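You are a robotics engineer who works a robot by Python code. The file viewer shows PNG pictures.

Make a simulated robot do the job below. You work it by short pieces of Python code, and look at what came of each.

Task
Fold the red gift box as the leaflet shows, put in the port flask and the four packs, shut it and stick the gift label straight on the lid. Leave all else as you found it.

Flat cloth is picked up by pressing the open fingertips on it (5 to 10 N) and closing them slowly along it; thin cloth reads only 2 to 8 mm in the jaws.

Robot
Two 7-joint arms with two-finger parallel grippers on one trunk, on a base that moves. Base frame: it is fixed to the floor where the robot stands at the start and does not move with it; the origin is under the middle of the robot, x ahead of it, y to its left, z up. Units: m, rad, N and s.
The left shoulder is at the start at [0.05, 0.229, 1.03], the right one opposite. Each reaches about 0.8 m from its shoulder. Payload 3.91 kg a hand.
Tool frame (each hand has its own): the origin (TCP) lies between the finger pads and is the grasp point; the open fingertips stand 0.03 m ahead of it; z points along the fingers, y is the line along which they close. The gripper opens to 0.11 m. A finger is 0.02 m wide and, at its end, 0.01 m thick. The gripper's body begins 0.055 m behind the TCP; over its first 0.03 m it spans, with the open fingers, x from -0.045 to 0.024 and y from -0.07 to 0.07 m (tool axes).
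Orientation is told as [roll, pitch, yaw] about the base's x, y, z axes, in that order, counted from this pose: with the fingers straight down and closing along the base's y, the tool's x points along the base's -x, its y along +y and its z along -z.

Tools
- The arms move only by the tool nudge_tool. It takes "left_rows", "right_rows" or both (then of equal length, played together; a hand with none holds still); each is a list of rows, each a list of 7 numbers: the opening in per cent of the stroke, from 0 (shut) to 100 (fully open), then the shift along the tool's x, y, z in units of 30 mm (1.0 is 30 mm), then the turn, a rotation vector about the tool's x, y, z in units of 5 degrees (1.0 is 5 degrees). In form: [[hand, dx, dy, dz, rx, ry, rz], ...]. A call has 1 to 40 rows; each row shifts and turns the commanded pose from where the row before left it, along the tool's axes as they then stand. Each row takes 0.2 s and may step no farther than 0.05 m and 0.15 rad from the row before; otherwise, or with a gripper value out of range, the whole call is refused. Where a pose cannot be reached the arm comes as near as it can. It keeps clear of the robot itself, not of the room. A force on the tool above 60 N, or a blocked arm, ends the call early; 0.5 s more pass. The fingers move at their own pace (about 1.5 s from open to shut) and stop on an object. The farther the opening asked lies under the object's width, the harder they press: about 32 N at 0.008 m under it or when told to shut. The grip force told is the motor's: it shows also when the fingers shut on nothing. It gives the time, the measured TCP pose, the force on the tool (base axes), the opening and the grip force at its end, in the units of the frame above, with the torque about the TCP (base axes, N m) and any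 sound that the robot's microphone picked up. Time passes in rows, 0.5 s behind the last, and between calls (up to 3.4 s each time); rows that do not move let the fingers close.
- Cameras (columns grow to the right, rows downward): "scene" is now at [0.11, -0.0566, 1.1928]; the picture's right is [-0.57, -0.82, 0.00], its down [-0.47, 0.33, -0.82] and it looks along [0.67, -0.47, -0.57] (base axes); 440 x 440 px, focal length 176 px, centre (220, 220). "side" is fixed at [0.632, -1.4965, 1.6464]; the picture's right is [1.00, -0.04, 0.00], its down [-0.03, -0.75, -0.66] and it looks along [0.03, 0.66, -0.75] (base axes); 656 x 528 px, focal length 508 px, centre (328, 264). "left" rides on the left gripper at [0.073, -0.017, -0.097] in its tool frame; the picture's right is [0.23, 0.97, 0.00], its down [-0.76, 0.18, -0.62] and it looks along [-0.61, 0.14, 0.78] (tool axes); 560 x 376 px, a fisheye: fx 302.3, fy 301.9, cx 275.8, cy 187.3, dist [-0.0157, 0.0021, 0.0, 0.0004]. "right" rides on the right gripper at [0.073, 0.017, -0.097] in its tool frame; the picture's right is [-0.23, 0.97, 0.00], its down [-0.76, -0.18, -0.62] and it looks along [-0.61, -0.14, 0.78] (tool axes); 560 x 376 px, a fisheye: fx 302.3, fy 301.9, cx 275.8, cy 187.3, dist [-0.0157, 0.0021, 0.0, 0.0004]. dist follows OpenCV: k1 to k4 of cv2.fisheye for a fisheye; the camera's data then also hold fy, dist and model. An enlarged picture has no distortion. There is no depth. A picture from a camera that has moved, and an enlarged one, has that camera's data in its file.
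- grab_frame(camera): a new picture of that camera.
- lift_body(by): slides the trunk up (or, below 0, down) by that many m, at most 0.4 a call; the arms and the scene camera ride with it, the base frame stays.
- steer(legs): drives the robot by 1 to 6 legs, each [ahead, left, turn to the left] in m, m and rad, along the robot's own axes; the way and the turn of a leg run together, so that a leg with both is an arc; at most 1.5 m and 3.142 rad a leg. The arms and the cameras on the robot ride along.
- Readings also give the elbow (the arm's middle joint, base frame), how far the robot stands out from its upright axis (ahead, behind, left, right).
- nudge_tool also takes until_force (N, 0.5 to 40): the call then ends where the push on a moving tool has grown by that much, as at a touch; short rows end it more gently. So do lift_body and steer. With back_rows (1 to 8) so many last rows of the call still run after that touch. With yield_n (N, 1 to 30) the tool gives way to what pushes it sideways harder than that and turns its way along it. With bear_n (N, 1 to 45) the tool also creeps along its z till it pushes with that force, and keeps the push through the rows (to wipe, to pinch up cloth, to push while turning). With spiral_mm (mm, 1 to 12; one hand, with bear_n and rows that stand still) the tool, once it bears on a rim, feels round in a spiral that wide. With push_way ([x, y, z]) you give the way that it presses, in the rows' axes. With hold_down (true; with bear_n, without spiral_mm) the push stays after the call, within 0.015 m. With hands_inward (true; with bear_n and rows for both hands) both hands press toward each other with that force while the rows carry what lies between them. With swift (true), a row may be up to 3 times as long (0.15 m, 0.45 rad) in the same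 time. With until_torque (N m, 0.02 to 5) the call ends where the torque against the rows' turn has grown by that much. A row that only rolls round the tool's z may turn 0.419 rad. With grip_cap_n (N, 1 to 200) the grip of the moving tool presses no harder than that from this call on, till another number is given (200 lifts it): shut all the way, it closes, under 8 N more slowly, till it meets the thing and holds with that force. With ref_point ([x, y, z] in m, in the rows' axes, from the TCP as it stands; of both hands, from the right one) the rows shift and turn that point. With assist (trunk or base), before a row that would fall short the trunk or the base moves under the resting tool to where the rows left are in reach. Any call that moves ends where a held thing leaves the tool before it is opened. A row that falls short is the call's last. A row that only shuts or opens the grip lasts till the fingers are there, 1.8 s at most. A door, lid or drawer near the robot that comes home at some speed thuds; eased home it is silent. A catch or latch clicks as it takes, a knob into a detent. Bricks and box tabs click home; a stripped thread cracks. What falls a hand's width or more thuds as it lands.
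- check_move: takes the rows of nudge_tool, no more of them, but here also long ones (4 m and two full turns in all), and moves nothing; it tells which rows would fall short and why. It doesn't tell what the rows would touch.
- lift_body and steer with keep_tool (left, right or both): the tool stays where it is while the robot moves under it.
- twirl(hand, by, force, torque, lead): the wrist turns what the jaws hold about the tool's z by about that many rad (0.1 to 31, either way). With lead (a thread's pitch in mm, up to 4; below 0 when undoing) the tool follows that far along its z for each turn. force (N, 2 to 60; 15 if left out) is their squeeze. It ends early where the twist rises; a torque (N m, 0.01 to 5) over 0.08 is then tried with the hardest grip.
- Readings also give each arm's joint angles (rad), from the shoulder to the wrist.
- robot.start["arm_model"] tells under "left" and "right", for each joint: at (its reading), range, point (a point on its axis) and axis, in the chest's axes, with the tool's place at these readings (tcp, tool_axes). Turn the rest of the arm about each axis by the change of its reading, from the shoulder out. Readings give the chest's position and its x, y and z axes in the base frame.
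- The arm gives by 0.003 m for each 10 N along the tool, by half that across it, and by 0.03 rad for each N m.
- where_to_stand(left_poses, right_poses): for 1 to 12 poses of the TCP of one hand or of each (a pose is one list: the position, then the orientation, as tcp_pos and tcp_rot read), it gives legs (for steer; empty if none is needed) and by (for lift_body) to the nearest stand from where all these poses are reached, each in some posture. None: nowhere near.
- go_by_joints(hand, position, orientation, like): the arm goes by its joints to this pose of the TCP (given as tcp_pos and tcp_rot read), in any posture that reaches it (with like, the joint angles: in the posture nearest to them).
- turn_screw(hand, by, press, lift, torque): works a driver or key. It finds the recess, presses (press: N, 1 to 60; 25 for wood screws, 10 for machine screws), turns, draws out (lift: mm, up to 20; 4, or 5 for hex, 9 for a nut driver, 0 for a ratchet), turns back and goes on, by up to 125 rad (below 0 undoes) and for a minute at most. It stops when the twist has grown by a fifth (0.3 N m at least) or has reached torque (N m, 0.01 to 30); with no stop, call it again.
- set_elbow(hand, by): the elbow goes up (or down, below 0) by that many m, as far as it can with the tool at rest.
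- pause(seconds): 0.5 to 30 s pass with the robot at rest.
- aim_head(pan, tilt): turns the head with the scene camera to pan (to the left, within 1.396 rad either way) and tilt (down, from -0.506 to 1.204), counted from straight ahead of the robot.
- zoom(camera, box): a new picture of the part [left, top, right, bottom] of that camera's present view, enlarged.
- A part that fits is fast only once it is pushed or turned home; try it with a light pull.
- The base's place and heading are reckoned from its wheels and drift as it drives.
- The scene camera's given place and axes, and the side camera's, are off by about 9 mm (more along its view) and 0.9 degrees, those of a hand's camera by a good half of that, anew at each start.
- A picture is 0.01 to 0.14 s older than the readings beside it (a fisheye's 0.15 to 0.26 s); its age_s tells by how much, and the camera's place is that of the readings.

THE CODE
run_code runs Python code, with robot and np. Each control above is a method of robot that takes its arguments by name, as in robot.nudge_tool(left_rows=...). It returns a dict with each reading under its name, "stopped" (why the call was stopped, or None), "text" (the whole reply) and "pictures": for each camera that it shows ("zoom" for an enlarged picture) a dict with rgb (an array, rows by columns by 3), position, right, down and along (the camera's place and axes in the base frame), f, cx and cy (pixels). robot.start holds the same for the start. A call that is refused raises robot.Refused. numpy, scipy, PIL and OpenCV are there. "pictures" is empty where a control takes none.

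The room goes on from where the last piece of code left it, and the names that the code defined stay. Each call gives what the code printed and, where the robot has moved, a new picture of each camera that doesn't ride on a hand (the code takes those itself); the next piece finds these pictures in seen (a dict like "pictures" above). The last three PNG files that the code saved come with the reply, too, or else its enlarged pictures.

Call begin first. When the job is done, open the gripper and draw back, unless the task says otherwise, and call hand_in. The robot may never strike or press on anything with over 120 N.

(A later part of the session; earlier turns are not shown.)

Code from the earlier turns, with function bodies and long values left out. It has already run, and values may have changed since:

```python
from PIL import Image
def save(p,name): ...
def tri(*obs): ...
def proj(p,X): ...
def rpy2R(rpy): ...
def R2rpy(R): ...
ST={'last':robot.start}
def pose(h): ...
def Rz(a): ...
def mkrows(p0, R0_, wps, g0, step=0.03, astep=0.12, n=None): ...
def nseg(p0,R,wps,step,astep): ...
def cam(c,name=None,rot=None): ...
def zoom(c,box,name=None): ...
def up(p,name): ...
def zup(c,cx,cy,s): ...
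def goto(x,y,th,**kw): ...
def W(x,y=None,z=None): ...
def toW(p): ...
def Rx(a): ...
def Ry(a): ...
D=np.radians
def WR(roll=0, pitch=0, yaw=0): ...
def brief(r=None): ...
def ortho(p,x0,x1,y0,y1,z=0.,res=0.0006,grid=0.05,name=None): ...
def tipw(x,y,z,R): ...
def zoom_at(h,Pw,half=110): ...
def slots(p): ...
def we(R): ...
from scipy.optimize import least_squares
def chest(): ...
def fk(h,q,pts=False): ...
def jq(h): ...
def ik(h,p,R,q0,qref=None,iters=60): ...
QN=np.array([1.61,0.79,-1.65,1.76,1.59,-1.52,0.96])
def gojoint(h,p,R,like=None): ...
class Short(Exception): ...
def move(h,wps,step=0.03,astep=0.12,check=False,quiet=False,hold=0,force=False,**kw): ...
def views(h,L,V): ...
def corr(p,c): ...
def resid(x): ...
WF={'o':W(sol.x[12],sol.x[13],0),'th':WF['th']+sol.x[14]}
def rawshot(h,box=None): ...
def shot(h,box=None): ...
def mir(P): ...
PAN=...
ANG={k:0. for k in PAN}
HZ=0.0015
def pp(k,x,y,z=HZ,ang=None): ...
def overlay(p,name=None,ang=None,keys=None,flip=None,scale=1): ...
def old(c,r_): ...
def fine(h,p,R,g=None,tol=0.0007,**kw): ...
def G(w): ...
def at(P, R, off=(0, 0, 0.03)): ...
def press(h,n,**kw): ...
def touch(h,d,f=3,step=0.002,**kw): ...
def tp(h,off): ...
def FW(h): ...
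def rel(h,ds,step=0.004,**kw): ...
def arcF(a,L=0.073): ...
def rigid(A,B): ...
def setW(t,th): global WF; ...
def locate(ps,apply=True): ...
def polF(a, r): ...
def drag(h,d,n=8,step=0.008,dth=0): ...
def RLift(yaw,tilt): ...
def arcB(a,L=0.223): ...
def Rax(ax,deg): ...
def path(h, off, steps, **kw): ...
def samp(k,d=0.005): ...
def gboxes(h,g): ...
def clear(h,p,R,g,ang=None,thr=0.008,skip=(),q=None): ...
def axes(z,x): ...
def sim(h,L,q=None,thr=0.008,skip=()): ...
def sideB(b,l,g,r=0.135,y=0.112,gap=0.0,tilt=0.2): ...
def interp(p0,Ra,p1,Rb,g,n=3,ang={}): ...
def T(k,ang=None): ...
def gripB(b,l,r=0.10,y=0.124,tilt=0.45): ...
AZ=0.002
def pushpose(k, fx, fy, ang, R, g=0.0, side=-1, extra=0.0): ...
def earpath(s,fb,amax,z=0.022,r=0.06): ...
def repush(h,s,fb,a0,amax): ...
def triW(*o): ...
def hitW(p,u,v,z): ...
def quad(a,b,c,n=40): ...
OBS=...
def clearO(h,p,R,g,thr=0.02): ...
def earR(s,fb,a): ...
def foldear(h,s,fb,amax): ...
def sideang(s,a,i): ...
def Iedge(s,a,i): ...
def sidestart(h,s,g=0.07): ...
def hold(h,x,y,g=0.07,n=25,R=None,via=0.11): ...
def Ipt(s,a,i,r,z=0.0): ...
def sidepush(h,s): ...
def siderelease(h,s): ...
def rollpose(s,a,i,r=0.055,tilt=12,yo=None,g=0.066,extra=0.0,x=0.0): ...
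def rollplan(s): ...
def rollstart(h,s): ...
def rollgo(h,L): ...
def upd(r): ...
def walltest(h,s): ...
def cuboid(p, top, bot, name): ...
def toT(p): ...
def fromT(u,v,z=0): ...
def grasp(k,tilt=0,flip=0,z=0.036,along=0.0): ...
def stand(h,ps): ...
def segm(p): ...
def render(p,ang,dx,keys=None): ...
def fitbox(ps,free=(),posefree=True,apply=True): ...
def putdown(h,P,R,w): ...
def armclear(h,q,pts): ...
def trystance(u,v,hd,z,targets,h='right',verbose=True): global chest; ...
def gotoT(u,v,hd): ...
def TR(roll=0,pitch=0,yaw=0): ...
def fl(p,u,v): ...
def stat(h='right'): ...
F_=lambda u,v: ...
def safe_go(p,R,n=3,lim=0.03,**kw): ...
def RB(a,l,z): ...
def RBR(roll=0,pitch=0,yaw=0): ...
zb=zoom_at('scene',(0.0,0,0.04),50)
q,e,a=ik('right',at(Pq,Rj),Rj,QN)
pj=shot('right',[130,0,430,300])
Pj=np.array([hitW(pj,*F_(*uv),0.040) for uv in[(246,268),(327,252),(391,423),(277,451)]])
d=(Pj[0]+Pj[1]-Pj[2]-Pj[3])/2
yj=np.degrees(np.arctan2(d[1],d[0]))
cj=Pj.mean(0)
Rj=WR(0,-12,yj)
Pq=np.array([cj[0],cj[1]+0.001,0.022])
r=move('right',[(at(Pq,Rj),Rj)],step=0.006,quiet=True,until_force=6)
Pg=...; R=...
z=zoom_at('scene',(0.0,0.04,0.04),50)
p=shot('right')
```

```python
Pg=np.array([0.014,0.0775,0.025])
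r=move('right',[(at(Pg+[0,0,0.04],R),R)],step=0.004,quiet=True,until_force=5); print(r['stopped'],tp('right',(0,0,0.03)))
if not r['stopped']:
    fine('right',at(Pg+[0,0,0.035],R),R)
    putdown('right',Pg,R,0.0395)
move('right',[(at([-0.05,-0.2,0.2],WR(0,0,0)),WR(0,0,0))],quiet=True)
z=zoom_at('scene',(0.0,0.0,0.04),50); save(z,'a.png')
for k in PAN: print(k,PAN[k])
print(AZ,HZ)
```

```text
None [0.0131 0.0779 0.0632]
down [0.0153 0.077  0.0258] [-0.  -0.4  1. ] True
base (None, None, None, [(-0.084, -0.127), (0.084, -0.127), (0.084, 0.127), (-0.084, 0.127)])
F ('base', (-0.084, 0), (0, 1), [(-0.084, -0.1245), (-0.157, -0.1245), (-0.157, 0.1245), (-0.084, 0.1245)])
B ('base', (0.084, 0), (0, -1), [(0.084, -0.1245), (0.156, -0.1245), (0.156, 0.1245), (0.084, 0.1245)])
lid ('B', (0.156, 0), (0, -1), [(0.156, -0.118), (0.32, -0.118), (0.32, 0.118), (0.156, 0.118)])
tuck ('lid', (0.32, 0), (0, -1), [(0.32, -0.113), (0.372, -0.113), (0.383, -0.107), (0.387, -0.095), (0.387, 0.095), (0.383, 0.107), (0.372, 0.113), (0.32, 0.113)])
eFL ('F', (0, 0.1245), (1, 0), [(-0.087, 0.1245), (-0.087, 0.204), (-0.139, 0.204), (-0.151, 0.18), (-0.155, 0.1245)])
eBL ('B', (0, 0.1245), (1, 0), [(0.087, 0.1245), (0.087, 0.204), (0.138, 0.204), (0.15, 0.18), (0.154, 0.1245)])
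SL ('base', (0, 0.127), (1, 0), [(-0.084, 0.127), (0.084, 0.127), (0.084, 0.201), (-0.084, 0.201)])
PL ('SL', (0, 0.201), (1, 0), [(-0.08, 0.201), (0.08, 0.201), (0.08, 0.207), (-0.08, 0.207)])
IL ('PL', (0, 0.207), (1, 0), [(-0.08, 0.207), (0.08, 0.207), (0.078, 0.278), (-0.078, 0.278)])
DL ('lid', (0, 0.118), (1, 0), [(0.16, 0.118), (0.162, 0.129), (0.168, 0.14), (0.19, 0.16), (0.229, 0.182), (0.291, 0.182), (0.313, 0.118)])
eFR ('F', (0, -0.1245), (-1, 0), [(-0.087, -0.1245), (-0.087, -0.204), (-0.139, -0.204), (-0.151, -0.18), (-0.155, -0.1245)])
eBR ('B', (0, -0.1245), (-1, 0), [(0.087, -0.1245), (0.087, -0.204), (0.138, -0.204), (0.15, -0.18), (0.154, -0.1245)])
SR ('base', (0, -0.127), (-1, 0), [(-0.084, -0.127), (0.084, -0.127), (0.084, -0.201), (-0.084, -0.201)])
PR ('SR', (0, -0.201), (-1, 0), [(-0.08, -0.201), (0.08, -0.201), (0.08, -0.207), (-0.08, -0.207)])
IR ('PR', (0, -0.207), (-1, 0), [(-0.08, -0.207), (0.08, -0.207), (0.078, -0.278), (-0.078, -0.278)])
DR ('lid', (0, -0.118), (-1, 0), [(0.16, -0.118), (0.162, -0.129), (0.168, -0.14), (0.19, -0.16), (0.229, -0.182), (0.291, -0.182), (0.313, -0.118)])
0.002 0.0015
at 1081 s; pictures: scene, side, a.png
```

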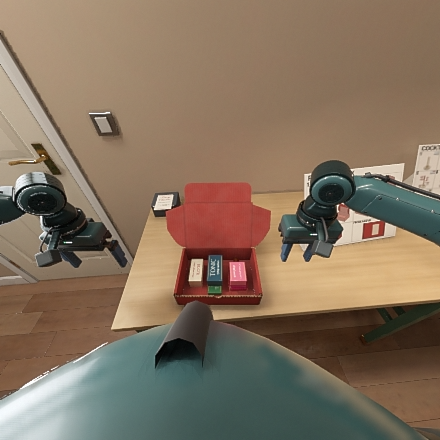

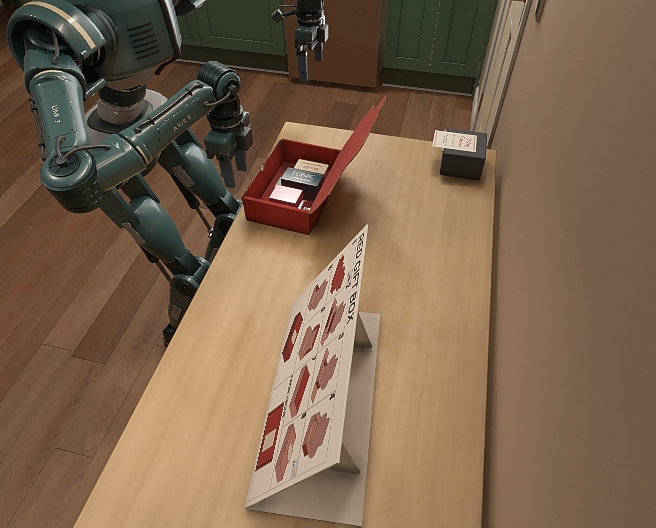

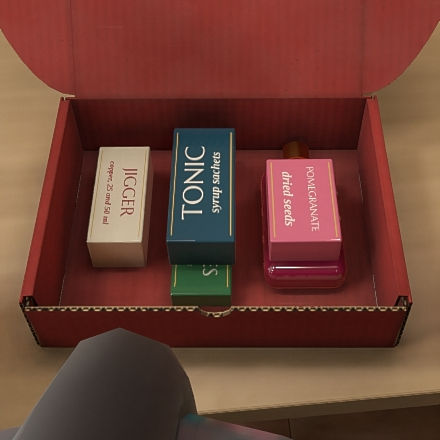

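```python
print(ST['last']['text'])
for h in('left','right'):
    P_=fk(h,jq(h),True)[2]; print(h,[toW(x).round(3) for x in P_[[0,1,3,5]]],np.linalg.norm(P_[1]-P_[3]),np.linalg.norm(P_[3]-P_[5]),np.linalg.norm(P_[5]-pose(h)[0]))
def gripD(h,phi,lid=None,t=35,fx=0.272,d=0.040,flip=1):
    s=1 if h=='left' else -1; k='DL' if s>0 else 'DR'
    A={**ANG,k:phi}; 
    if lid is not None: A['lid']=lid
    Rk,tk=T(k,A); er=Rk[:,0]; ed=s*Rk[:,1]
    z=-np.cos(D(t))*ed-np.sin(D(t))*er
    R=axes(z,flip*(ed*np.sin(D(t))-er*np.cos(D(t))))
    return at(pp(k,fx,s*(0.118+d),HZ,A),R),R,A
for h in('left','right'):
  for flip in(1,-1):
    print(h,flip); q=jq(h)
    for phi in(0,30,60,90,125):
        p_,R_,A=gripD(h,phi,flip=flip); q,e,a=ik(h,p_,R_,q,iters=80)
        print(phi,q.round(2),round(e,3),round(a,2),clear(h,p_,R_,0.003,A,0.01,skip=[('tip','DL'),('tip','DR'),('fin','DL'),('fin','DR')],q=q), round(armclear(h,q,OBS['leaflet']),3),clearO(h,p_,R_,0.003,0.03))
```

```text
time_s: 1081.0
left_tcp_pos: [0.6313, -0.1641, 0.9806]
left_tcp_rot: [0.0, -0.002, -0.352]
left_force: [0.5, 0.4, 0.1]
left_torque: [0.02, 0.04, 0.0]
left_finger_gap: 0.1105
left_finger_force: 0.1
left_joint angles: [1.415, 1.271, -1.475, 2.15, 1.503, -1.55, 0.883]
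left_elbow: [0.5114, 0.1124, 1.177]
right_tcp_pos: [0.4664, -0.6349, 0.9887]
right_tcp_rot: [0.006, 0.0, -0.355]
right_force: [-0.6, -0.8, 0.5]
right_torque: [-0.01, 0.0, -0.02]
right_finger_gap: 0.0468
right_finger_force: 0.0
right_joint angles: [1.196, 0.906, -1.182, 2.135, 1.428, -1.759, 1.168]
right_elbow: [0.2479, -0.8361, 1.1261]
right joints allow a turn about the tool's z of: [1.745, -4.189]
trunk travel left (down, up): [-0.41, 0.093]
robot x, y, heading: [0.1786, -0.3215, -0.355]
stands out: [0.423, 0.295, 0.583, 0.528]
chest position: [0.1823, -0.3178, 1.1923]
chest axes: [[0.9363, -0.3513, -0.0001], [0.3513, 0.9363, 0.0], [0.0001, 0.0, 1.0]]
head pan, tilt: [-0.002, 0.749]
stops so far: 1
left [array([-0.376,  0.165,  0.432]), array([-0.376,  0.229,  0.432]), array([-0.265,  0.519,  0.417]), array([-0.059,  0.3  ,  0.41 ])] 0.3107053010250843 0.3006840106204981 0.18922841958175043
right [array([-0.377, -0.165,  0.432]), array([-0.377, -0.229,  0.432]), array([-0.184, -0.462,  0.364]), array([-0.05 , -0.199,  0.419])] 0.3107024554554971 0.30067207833858195 0.19040520899945623
left 1
0 [ 1.25  0.24 -0.72  0.17  1.72 -1.87 -1.34] 0.003 0.01 [] 0.601 []
30 [ 0.98  0.7  -0.87  1.31  1.76 -1.34 -0.42] 0.0 0.0 [] 0.594 []
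60 [ 1.16  0.81 -1.18  1.73  1.35 -1.16  0.45] 0.0 0.0 [] 0.546 []
90 [ 1.47  0.61 -1.57  1.78  1.1  -1.39  1.22] 0.0 0.0 [] 0.465 []
125 [ 1.67  0.15 -1.9   1.38  1.29 -1.66  1.7 ] 0.0 0.0 [] 0.34 []
left -1
0 [ 1.25  0.25 -0.72  0.19  1.73 -1.86  1.81] 0.003 0.01 [] 0.602 []
30 [ 1.14  0.77 -1.17  1.31  1.96 -1.2   2.67] 0.0 0.0 [] 0.594 []
60 [ 0.63 -0.23  0.21  1.73  0.16 -1.99  2.76] 0.007 0.03 [] 0.547 []
90 [ 0.57 -0.38  0.01  1.78 -0.46 -1.91  2.98] 0.024 0.07 [] 0.474 []
125 [ 0.68 -0.38 -0.    1.41 -1.1  -1.89  2.98] 0.127 0.5 [] 0.398 []
right 1
0 [ 1.23  0.25 -0.71  0.23  1.72 -1.86 -1.31] 0.005 0.01 [] 0.028 [('body', 'leaflet', 15), ('wrist', 'leaflet', 20)]
30 [ 0.98  0.68 -0.87  1.3   1.76 -1.34 -0.43] 0.0 0.0 [] 0.127 []
60 [ 1.16  0.8  -1.18  1.72  1.35 -1.16  0.44] 0.0 0.0 [] 0.22 []
90 [ 1.48  0.6  -1.57  1.77  1.1  -1.39  1.22] 0.0 0.0 [] 0.291 []
125 [ 1.67  0.14 -1.89  1.37  1.29 -1.66  1.7 ] 0.0 0.0 [] 0.322 []
right -1
0 [ 1.23  0.25 -0.72  0.23  1.72 -1.86  1.83] 0.005 0.01 [] 0.028 [('body', 'leaflet', 15), ('wrist', 'leaflet', 20)]
30 [ 1.14  0.76 -1.17  1.3   1.96 -1.2   2.67] 0.0 0.0 [] 0.127 []
60 [ 0.63 -0.23  0.2   1.72  0.16 -1.99  2.76] 0.006 0.03 [] 0.22 []
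90 [ 0.57 -0.38  0.01  1.77 -0.46 -1.91  2.98] 0.025 0.07 [] 0.283 []
125 [ 0.68 -0.38 -0.01  1.4  -1.09 -1.89  2.98] 0.129 0.5 [] 0.256 []
at 1081 s; pictures: none, as the robot has not moved
```

```python
r=upd(robot.steer(legs=[[0.05,0,0]])); brief(r)
z=zoom_at('scene',(0.05,0,0.08),80)
fitbox([z,shot('left'),shot('right')],free=('lid',))
z=zoom_at('scene',(0.08,0,0.12),80); overlay(z,'c.png',scale=2)
q=jq('left')
for lab,phi,lid in[(0,0,None),(1,0,-10),(2,0,18),(3,0,-10),(4,45,-10),(5,90,-10),(6,128,-10)]:
    p_,R_,A=gripD('left',phi,lid,t=30); q,e,a=ik('left',p_,R_,q,iters=80)
    print(phi,lid,q.round(2),round(e,3),round(a,2),clear('left',p_,R_,0.003,A,0.012,skip=[('tip','DL'),('fin','DL')],q=q))
```

```text
t 1082.1 stop: None chest [0.228, -0.3357, 1.1929] 
  l tcp [-0.0081  0.2993  0.2203] tip [-0.0081  0.2993  0.1903] rpy [-0.  -0.1  0.2] F [-0.3  0.5 -0.2] gap 0.1105 0.0
  r tcp [-0.0015 -0.1976  0.2292] tip [-0.0016 -0.1975  0.1992] rpy [ 0.3  0.2 -0.1] F [ 0.4  0.4 -0.7] gap 0.0468 0.0
  >> stops so far: 1
fit shift [-0.0004  0.0006] deg -0.1 {'lid': np.float64(-31.7)} cost 13448 13287
0 None [ 0.96  0.55 -0.8   0.88  2.04 -1.69 -1.05] 0.0 0.0 []
0 -10 [ 0.7   0.75 -0.61  1.44  1.96 -1.44 -1.13] 0.0 0.0 []
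0 18 [ 0.22  0.84 -0.25  1.89  1.79 -1.2  -1.41] 0.0 0.0 []
0 -10 [ 0.7   0.75 -0.61  1.44  1.96 -1.45 -1.12] 0.0 0.0 []
45 -10 [ 0.43  1.09 -0.66  2.2   1.13 -0.76  0.13] 0.0 0.0 []
90 -10 [ 0.37  0.44 -0.77  2.37 -0.08 -1.72  0.85] 0.0 0.0 []
128 -10 [ 0.21 -0.31 -0.66  1.92 -1.08 -1.84  0.76] 0.0 0.0 []
at 1082 s; pictures: scene, side, c.png
```

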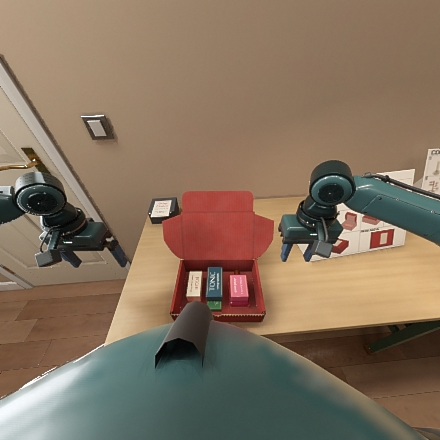

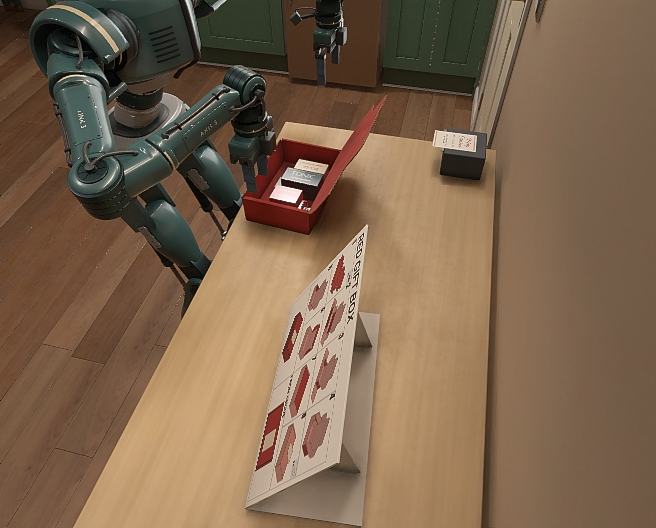

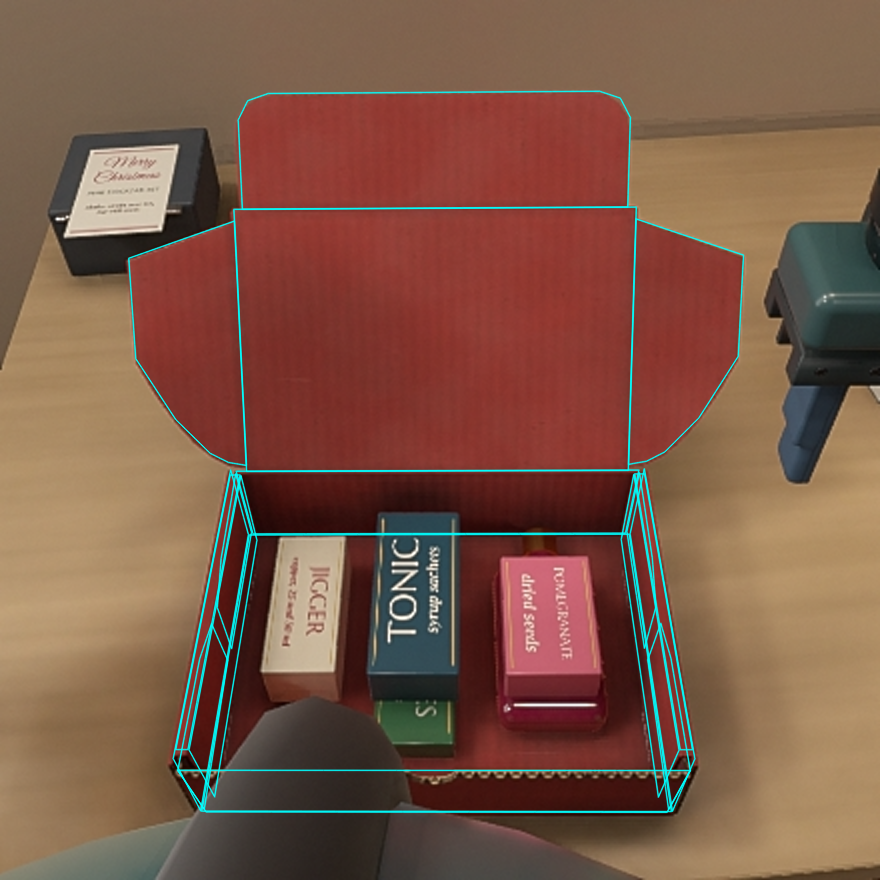

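```python
KD=dict(t=40,fx=0.266,d=0.034)
q=jq('left')
for lab,phi,lid in[(0,0,None),(2,0,15),(3,0,-14),(4,45,-14),(5,90,-14),(6,128,-14),(6,135,-14)]:
    p_,R_,A=gripD('left',phi,lid,**KD); q,e,a=ik('left',p_,R_,q,qref=q,iters=80)
    print(phi,lid,q.round(2),round(e,3),round(a,2),clear('left',p_,R_,0.003,A,0.015,skip=[('tip','DL'),('fin','DL')],q=q))
move('right',[(W(-0.03,-0.30,0.2),WR(0,0,0))],quiet=True)
p_,R_,A=gripD('left',0,**KD)
move('left',[(p_-R_[:,2]*0.06+[0,0,0.0],R_,G(0.03))],quiet=True,hold=2)
fine('left',p_-R_[:,2]*0.045,R_); print(jq('left'))
p=shot('left'); overlay(p,'a.png',scale=1.5)
```

```text
0 None [ 1.09  0.54 -1.01  0.87  2.05 -1.69 -1.04] 0.0 0.0 []
0 15 [ 0.68  1.12 -0.87  1.95  1.85 -0.9  -1.23] 0.0 0.0 []
0 -14 [ 0.96  0.79 -0.97  1.39  2.01 -1.41 -1.05] 0.0 0.0 []
45 -14 [ 0.7   0.98 -0.8   2.08  1.25 -1.06  0.16] 0.0 0.0 []
90 -14 [ 0.75  0.57 -0.95  2.24  0.43 -1.8   1.11] 0.0 0.0 []
128 -14 [ 1.12  0.25 -1.33  1.85  0.55 -1.99  1.83] 0.043 0.23 [('tip-', 'lid', 14)]
135 -14 [ 1.44  0.21 -1.68  1.74  0.97 -1.99  2.17] 0.008 0.04 [('tip-', 'lid', 11), ('palm', 'tuck', 9)]
[ 1.246  0.56  -1.243  0.723  2.231 -1.747 -1.14 ]
at 1088 s; pictures: scene, side, a.png
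```

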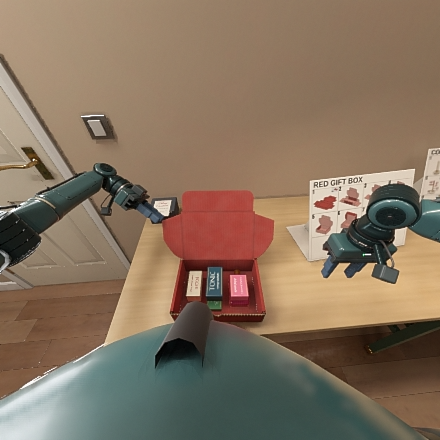

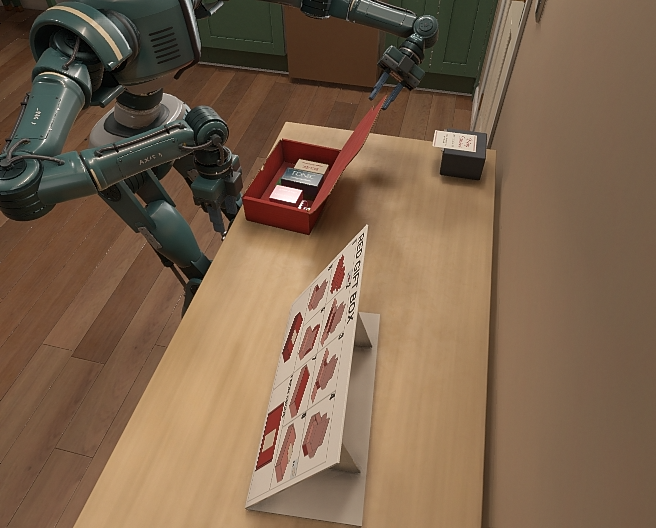

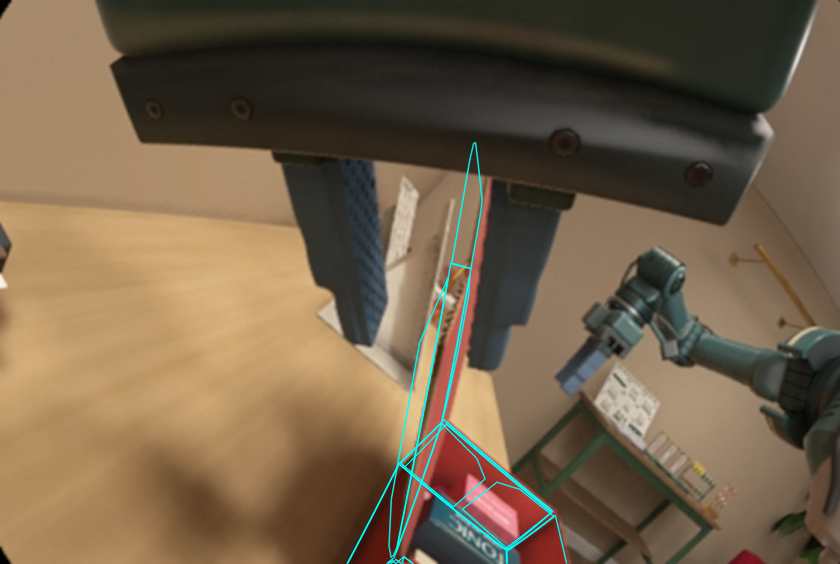

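```python
pz=shot('left',[180,0,360,300])
ims=[overlay(pz,None,{**ANG,'lid':l},keys=['lid','DL','tuck','DR']) for l in(-29.5,-28,-26.5)]
ims=[pz['rgb'][::-1,::-1]]+ims
Image.fromarray(np.hstack(ims)).save('a.png')
zs=zoom_at('side',(0.12,0,0.16),70); overlay(zs,'b.png',{**ANG,'lid':-28})
```

```text
at 1088 s; pictures: b.png
```

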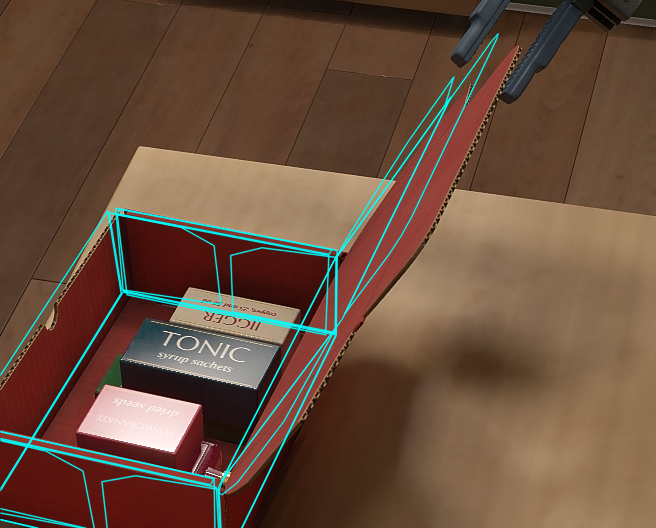

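```python
print(pz['rgb'].shape)
Image.fromarray(np.hstack([im[:,150:420] for im in ims])).save('a.png')
```

```text
(560, 560, 3)
at 1088 s; pictures: a.png
```

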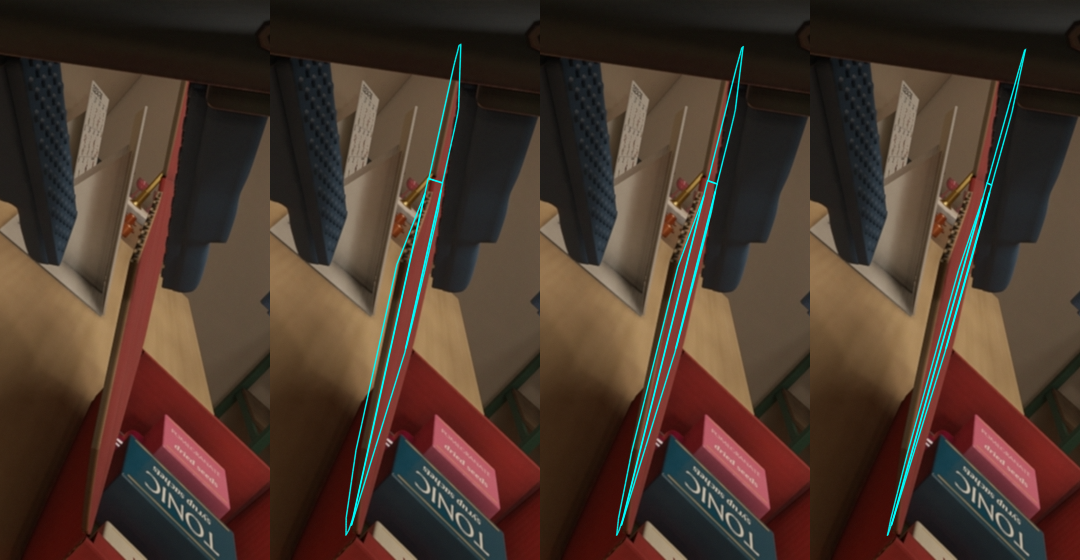

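```python
def res(x):
    A={**ANG,'B':x[0],'lid':x[1]}
    out=[]
    for k,fx,fy,u in[('DL',0.160,0.118,239),('DL',0.291,0.182,283),('DL',0.229,0.182,251),('tuck',0.35,0.113,330)]:
        uv=proj(pz,W(pp(k,fx,fy,HZ,A)))[0]; out.append(np.r_[560-uv[0]-u,560-uv[1]])
    return np.array(out)
s=least_squares(lambda x:res(x)[:,0],[90,-30]); print(s.x,res(s.x))
A={**ANG,'B':s.x[0],'lid':s.x[1]}
overlay(pz,'a.png',A,scale=1.5); overlay(z,'c.png',A,scale=2)
```

```text
[ 94.4099 -34.3236] [[  2.5547 526.3425]
 [  3.3635 276.1339]
 [ -4.4908 462.5462]
 [ -1.0421 121.5807]]
at 1088 s; pictures: a.png, c.png
```

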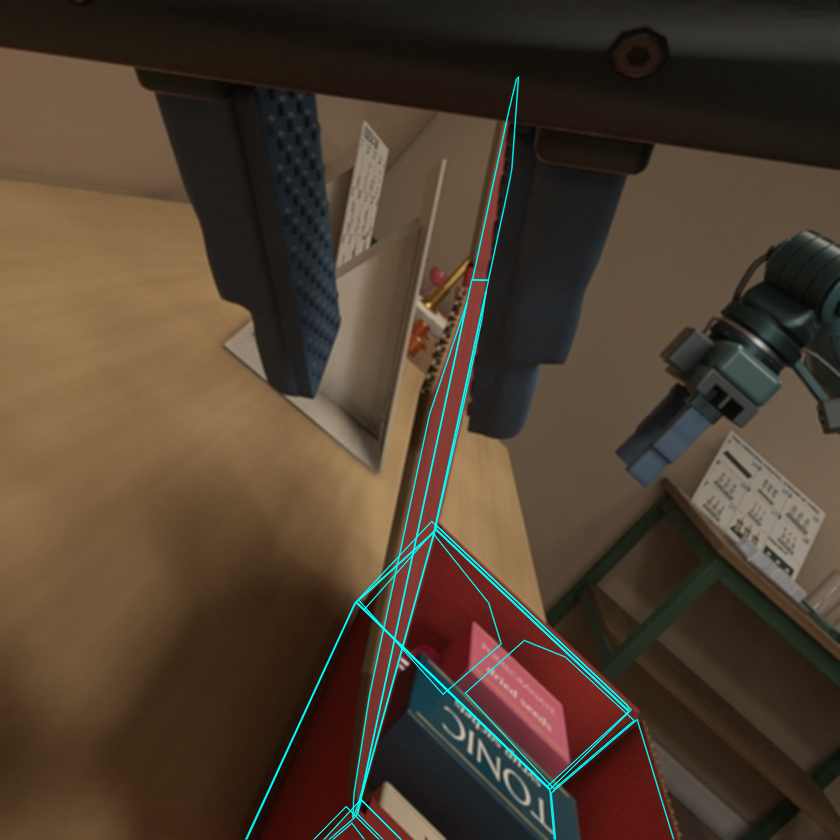

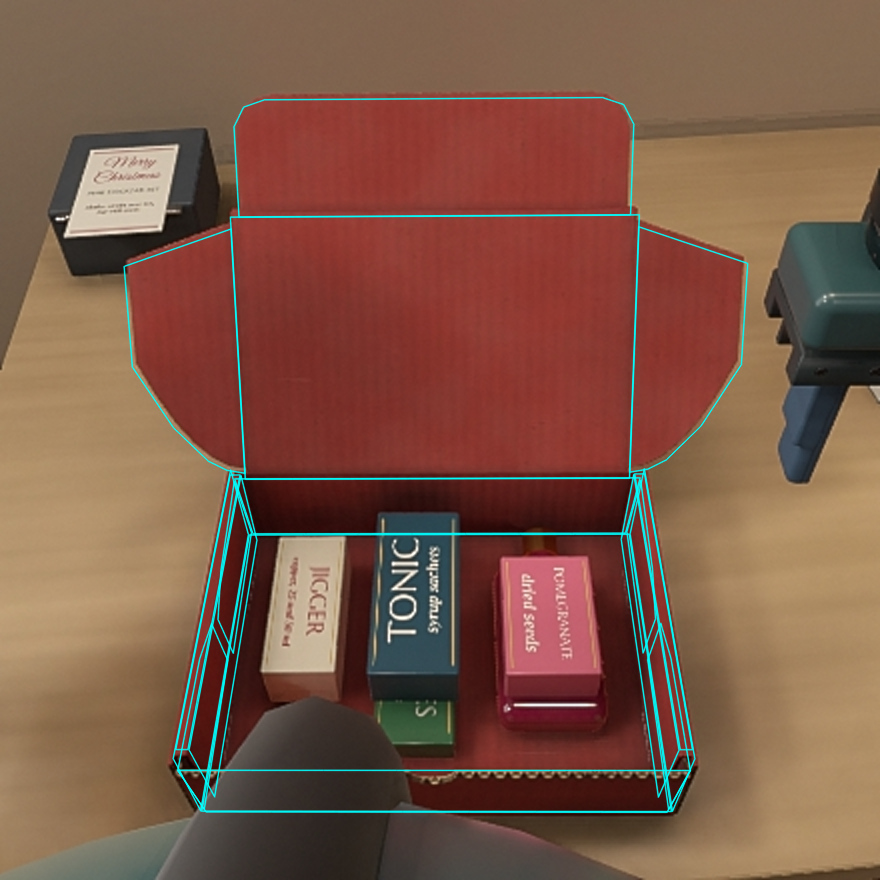

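```python
ANG['B']=92.; ANG['lid']=-31.6
p_,R_,A=gripD('left',0,**KD)
fine('left',p_-R_[:,2]*0.045,R_)
r=move('left',[(p_,R_)],step=0.005,until_force=4,quiet=True); print(r['stopped'])
if not r['stopped']:
    fine('left',p_,R_)
    r=move('left',[(None,None,0)],hold=5); 
    print(FW('left'),r['left_torque'])
p=shot('left'); overlay(p,'a.png',scale=1.5)
```

```text
None
t 1095.6 stop: None chest [0.2274, -0.3344, 1.1902] 
  l tcp [0.1453 0.1749 0.1864] tip [0.1359 0.1519 0.1696] rpy [-41.4 -41.6 -59.2] F [-0.6  1.   0.1] gap 0.0021 32.1
  r tcp [-0.0303 -0.3002  0.1999] tip [-0.0303 -0.3003  0.1699] rpy [-0.1  0.   0. ] F [0.4 0.6 0.3] gap 0.0468 0.0
  >> stops so far: 1
[-0.6  1.   0.1] [0.04, 0.0, 0.07]
at 1096 s; pictures: scene, side, a.png
```

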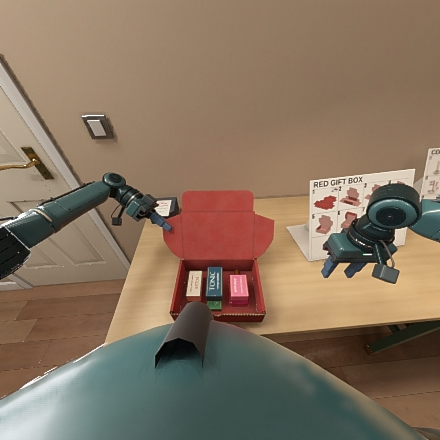

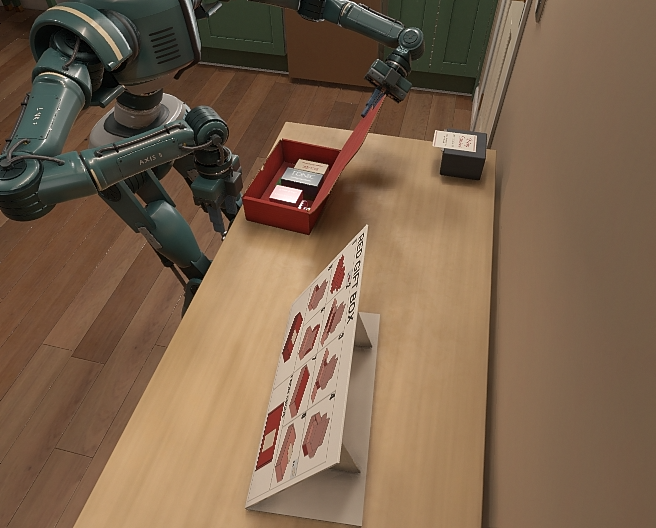

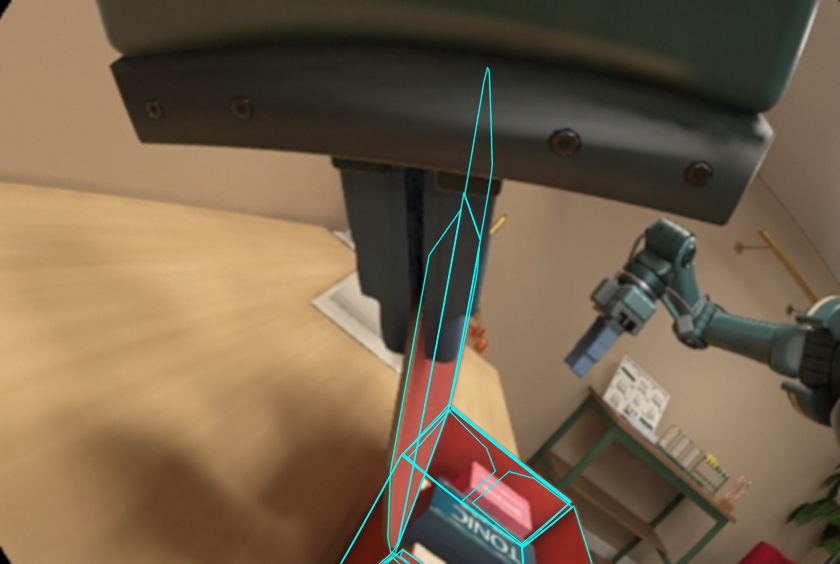

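```python
def moment(h,P,ax):
    r=ST['last']; Rw=Rz(WF['th']).T; F=Rw@np.array(r[h+'_force']); M=Rw@np.array(r[h+'_torque']); p=toW(pose(h)[0])
    return float((M+np.cross(p-P,F))@ax)
CUR={}
def arcD(h,phi,lid,step=4,hold=3,**kw):
    p0,l0=CUR[h]; n=max(1,int(np.ceil(max(abs(phi-p0),abs(lid-l0))/step)))
    wps=[gripD(h,p0+(phi-p0)*s_,l0+(lid-l0)*s_,**KD)[:2] for s_ in np.linspace(0,1,n+1)[1:]]
    r=move(h,wps,hold=hold,quiet=True,**kw); CUR[h]=(phi,lid)
    k='DL' if h=='left' else 'DR'; s=1 if h=='left' else -1
    A={**ANG,k:phi,'lid':lid}; er=T('lid',A)[0][:,0]
    print(phi,lid,'F',FW(h),'Mlid %.2f'%moment(h,pp('lid',0.156,0,AZ,A),np.array([0,-1.,0])),'Mflap %.2f'%moment(h,pp('lid',0.2,s*0.118,AZ,A),er*s),'gap',r[h+'_finger_gap'],jq(h).round(2),r['stopped'])
    return r
CUR['left']=(0,ANG['lid'])
for l in(-20,-8): arcD('left',0,l)
z=zoom_at('scene',(0.05,0,0.12),85); overlay(z,'c.png',{**ANG,'lid':-8},scale=1.5)
```

```text
0 -20 F [ 0.7  0.2 -2.8] Mlid -0.22 Mflap -0.05 gap 0.0021 [ 1.12  0.8  -1.2   1.3   2.17 -1.38 -1.09] None
0 -8 F [ 0.4 -2.  -3.1] Mlid -0.26 Mflap -0.06 gap 0.0019 [ 1.05  0.95 -1.18  1.58  2.11 -1.18 -1.14] None
at 1098 s; pictures: scene, side, c.png
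```

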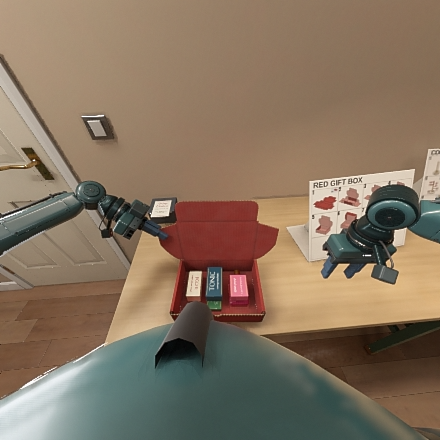

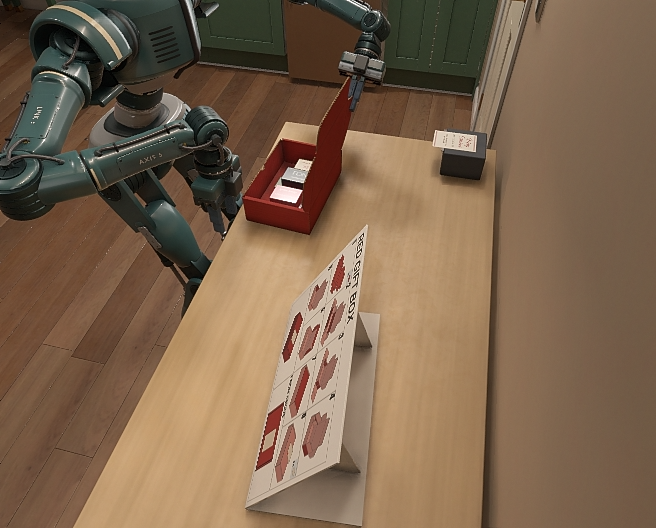

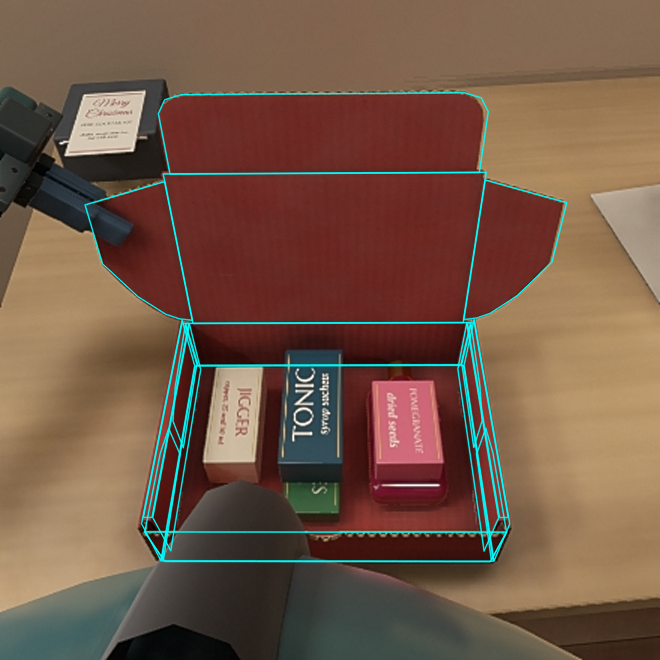

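```python
ANG['B']=90.5
for l in(3,14,-5,-18): arcD('left',0,l)
z=zoom_at('scene',(0.05,0,0.12),85); overlay(z,'c.png',{**ANG,'lid':-18},scale=1.5)
```

```text
0 3 F [-0.6 -0.3 -3. ] Mlid -0.05 Mflap 0.03 gap 0.0021 [ 0.99  1.05 -1.15  1.75  2.04 -1.02 -1.2 ] None
0 14 F [ 0.3  2.7 -1.6] Mlid -0.07 Mflap 0.05 gap 0.0021 [ 0.89  1.17 -1.14  1.95  1.94 -0.8  -1.25] None
0 -5 F [-0.6 -1.1 -0.9] Mlid 0.08 Mflap -0.02 gap 0.0021 [ 1.04  0.96 -1.17  1.61  2.09 -1.14 -1.14] None
0 -18 F [ 0.   0.5 -1.9] Mlid 0.11 Mflap -0.02 gap 0.0023 [ 1.1   0.79 -1.19  1.29  2.16 -1.38 -1.1 ] None
at 1105 s; pictures: scene, side, c.png
```

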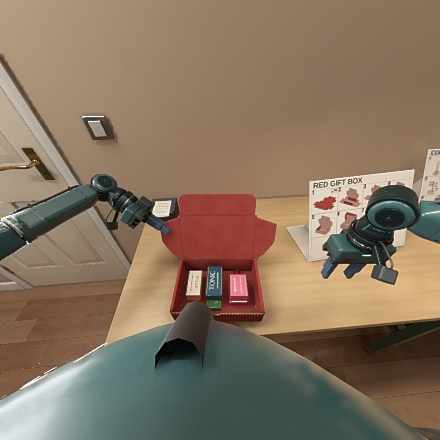

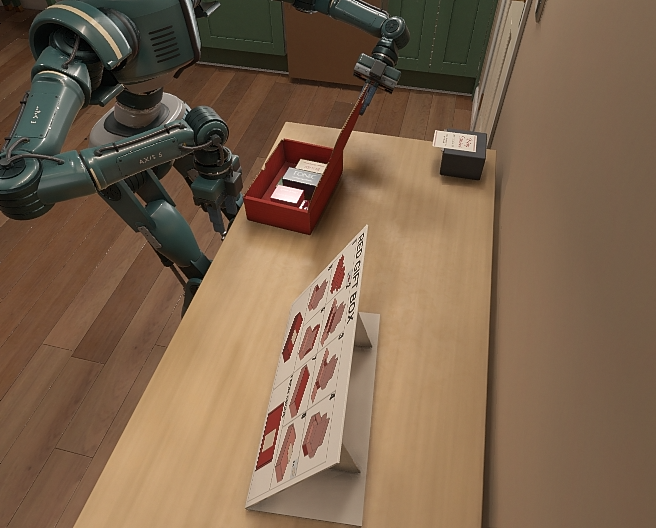

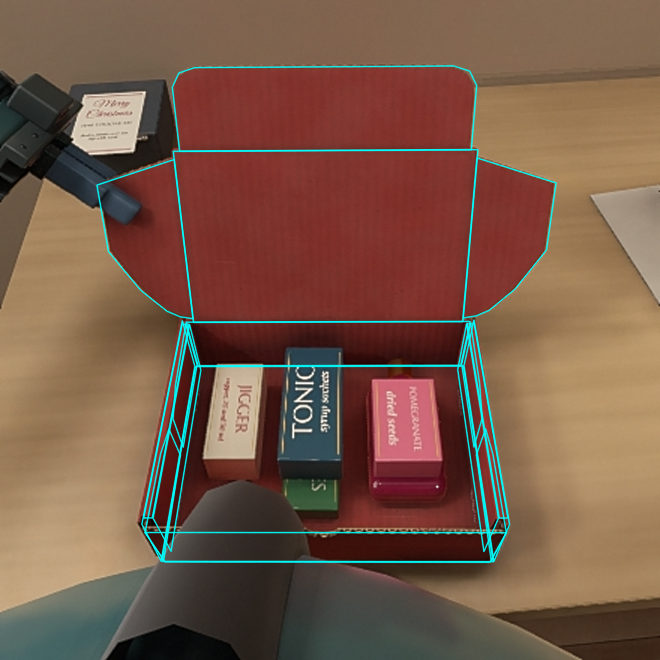

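```python
for ph in(25,50,75,95): arcD('left',ph,-19)
z=zoom_at('scene',(0.05,0,0.12),85); overlay(z,'c.png',{**ANG,'lid':-19,'DL':95},scale=1.5)
```

```text
25 -19 F [2.7 0.9 3.3] Mlid 0.08 Mflap -0.21 gap 0.0023 [ 1.12  1.01 -1.27  1.73  1.92 -0.97 -0.51] None
50 -19 F [1.  0.8 2.1] Mlid 0.06 Mflap -0.11 gap 0.0025 [ 1.24  1.06 -1.42  2.05  1.34 -0.88  0.39] None
75 -19 F [1.6 1.9 0.6] Mlid 0.07 Mflap -0.10 gap 0.0025 [ 1.26  0.88 -1.44  2.18  0.88 -1.26  1.14] None
95 -19 F [ 0.  -1.2  3.3] Mlid 0.16 Mflap -0.09 gap 0.0022 [ 1.31  0.64 -1.49  2.13  0.81 -1.63  1.52] None
at 1113 s; pictures: scene, side, c.png
```

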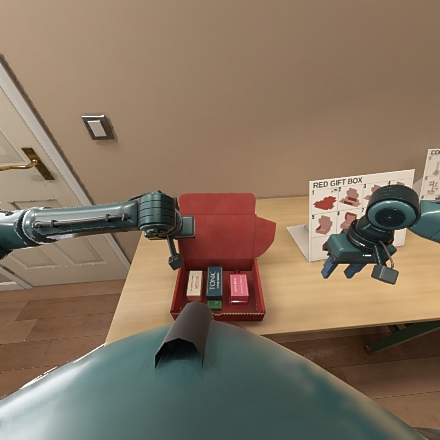

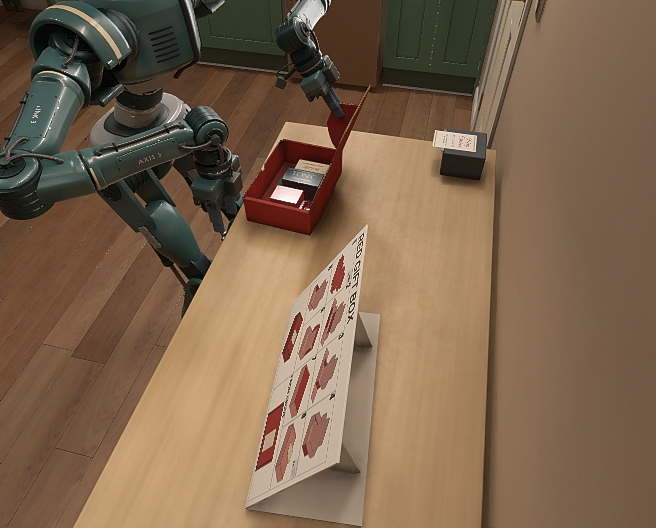

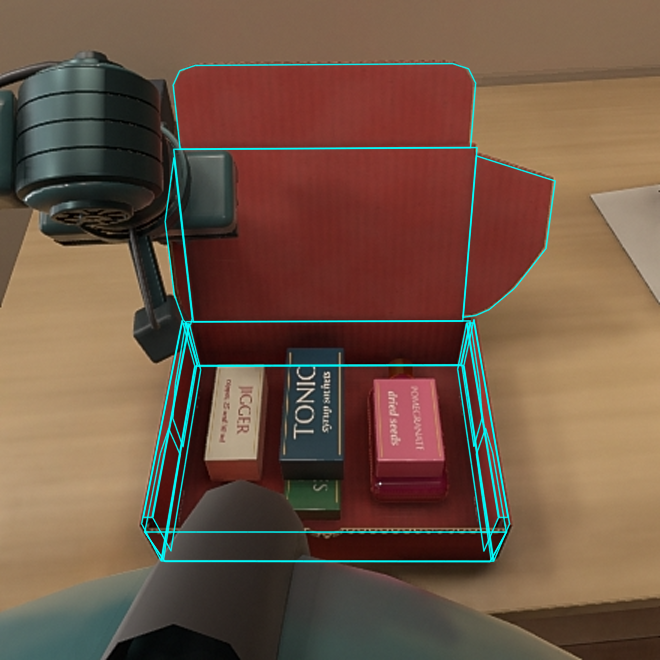

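```python
for ph in(110,122,105,95,87): arcD('left',ph,-19,hold=4)
r=move('left',[(None,None,G(0.025))],hold=4,quiet=True)
p_,R_=pose('left'); move('left',[(p_-R_[:,2]*0.05,R_)],step=0.012,quiet=True,hold=2)
pl=shot('left'); overlay(pl,'a.png',{**ANG,'lid':-19,'DL':87},scale=1.5)
move('left',[(W(-0.04,0.26,0.26),WR(0,-15,0))],quiet=True,hold=2)
z=zoom_at('scene',(0.05,0,0.12),85); overlay(z,'c.png',{**ANG,'lid':-19,'DL':87},scale=2)
```

```text
110 -19 F [ 0.2 -0.8  2.8] Mlid 0.06 Mflap -0.14 gap 0.0022 [ 1.35  0.46 -1.53  2.    0.83 -1.84  1.75] None
122 -19 F [ 0.1 -2.4  5. ] Mlid 0.08 Mflap -0.10 gap 0.0022 [ 1.41  0.34 -1.61  1.86  0.92 -1.93  1.94] None
105 -19 F [ 0.1 -2.3  2.4] Mlid 0.09 Mflap -0.07 gap 0.0022 [ 1.48  0.52 -1.66  2.06  0.91 -1.68  1.76] None
95 -19 F [-0.4 -0.7  5.1] Mlid 0.17 Mflap -0.02 gap 0.0022 [ 1.48  0.65 -1.66  2.14  0.88 -1.53  1.61] None
87 -19 F [-0.2  0.6  5.2] Mlid 0.18 Mflap -0.00 gap 0.0022 [ 1.46  0.74 -1.66  2.18  0.85 -1.4   1.48] None
at 1126 s; pictures: scene, side, a.png, c.png
```

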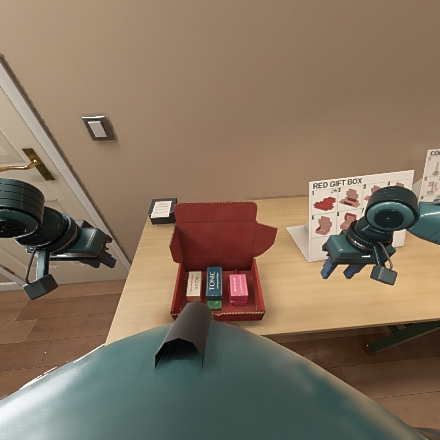

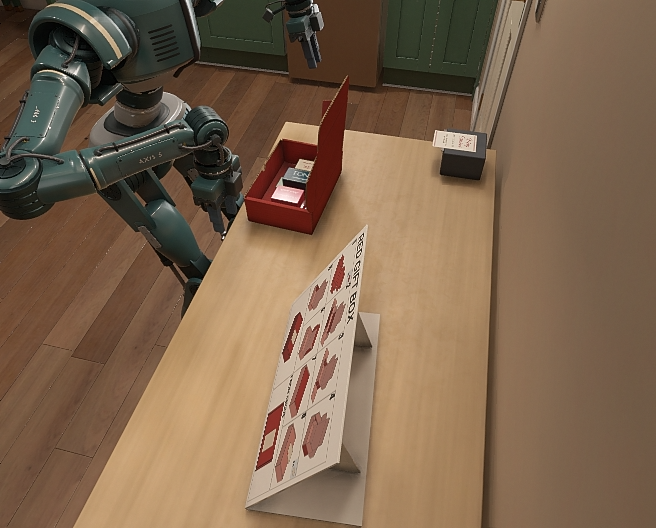

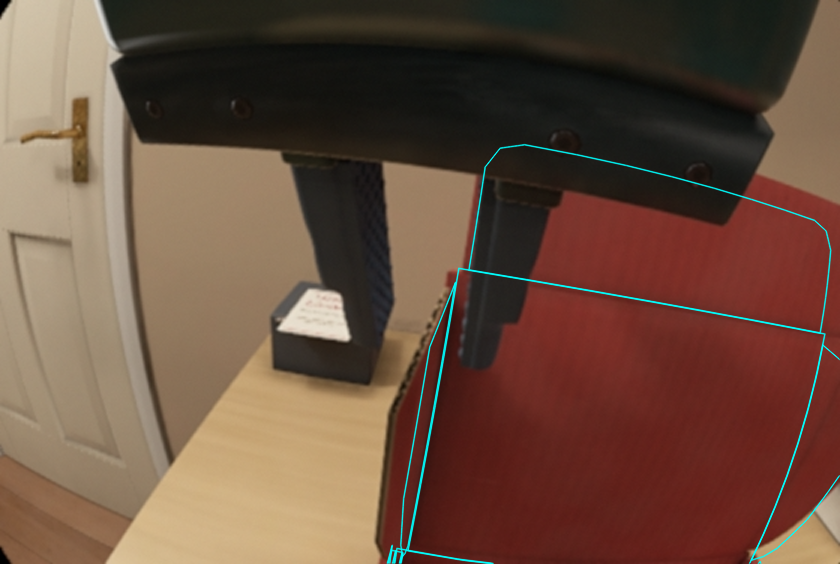

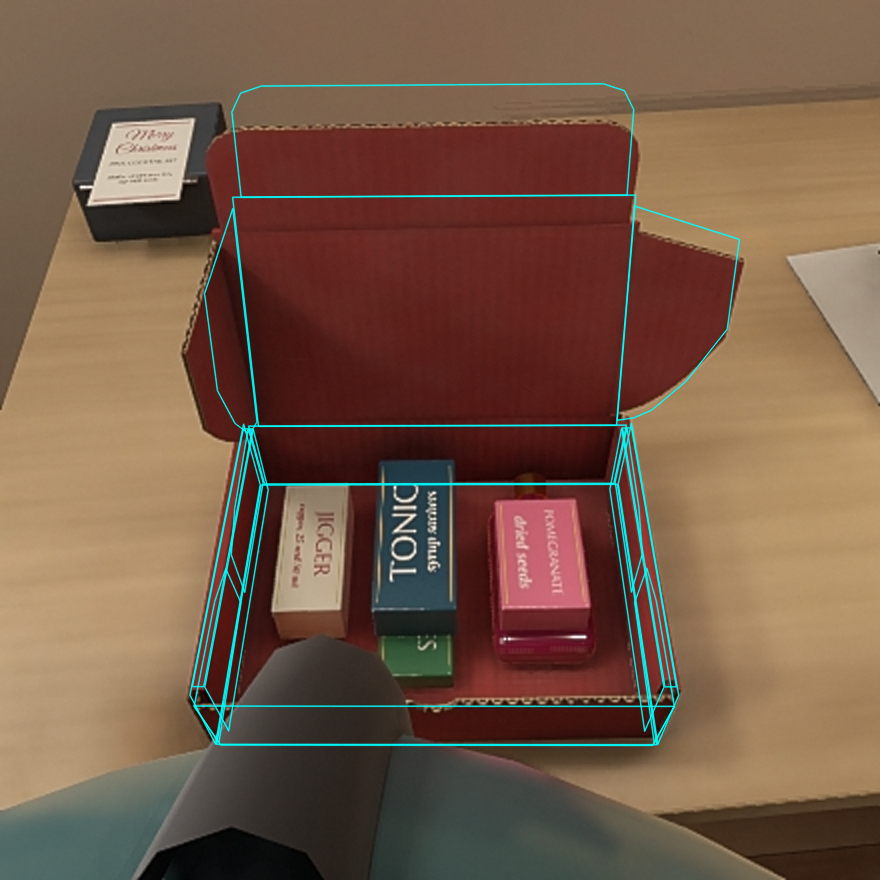

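```python
ANG.update(lid=-6,DL=82)
pl2=shot('left'); pr2=shot('right')
fitbox([z,pl2,pr2,pl],free=('lid','DL','DR','tuck'))
fitbox([z,pl2,pr2,pl],free=('lid','DL','DR','tuck'))
overlay(z,'c.png',scale=2); overlay(pl2,'a.png',scale=1.5); overlay(pl,'b.png',scale=1.5)
```

```text
fit shift [0.0043 0.0011] deg 0.56 {'lid': np.float64(-3.4), 'DL': np.float64(85.8), 'DR': np.float64(-9.0), 'tuck': np.float64(0.2)} cost 19518 15886
fit shift [0. 0.] deg -0.0 {'lid': np.float64(-3.4), 'DL': np.float64(85.8), 'DR': np.float64(-9.0), 'tuck': np.float64(0.2)} cost 15875 15875
at 1126 s; pictures: c.png, a.png, b.png
```

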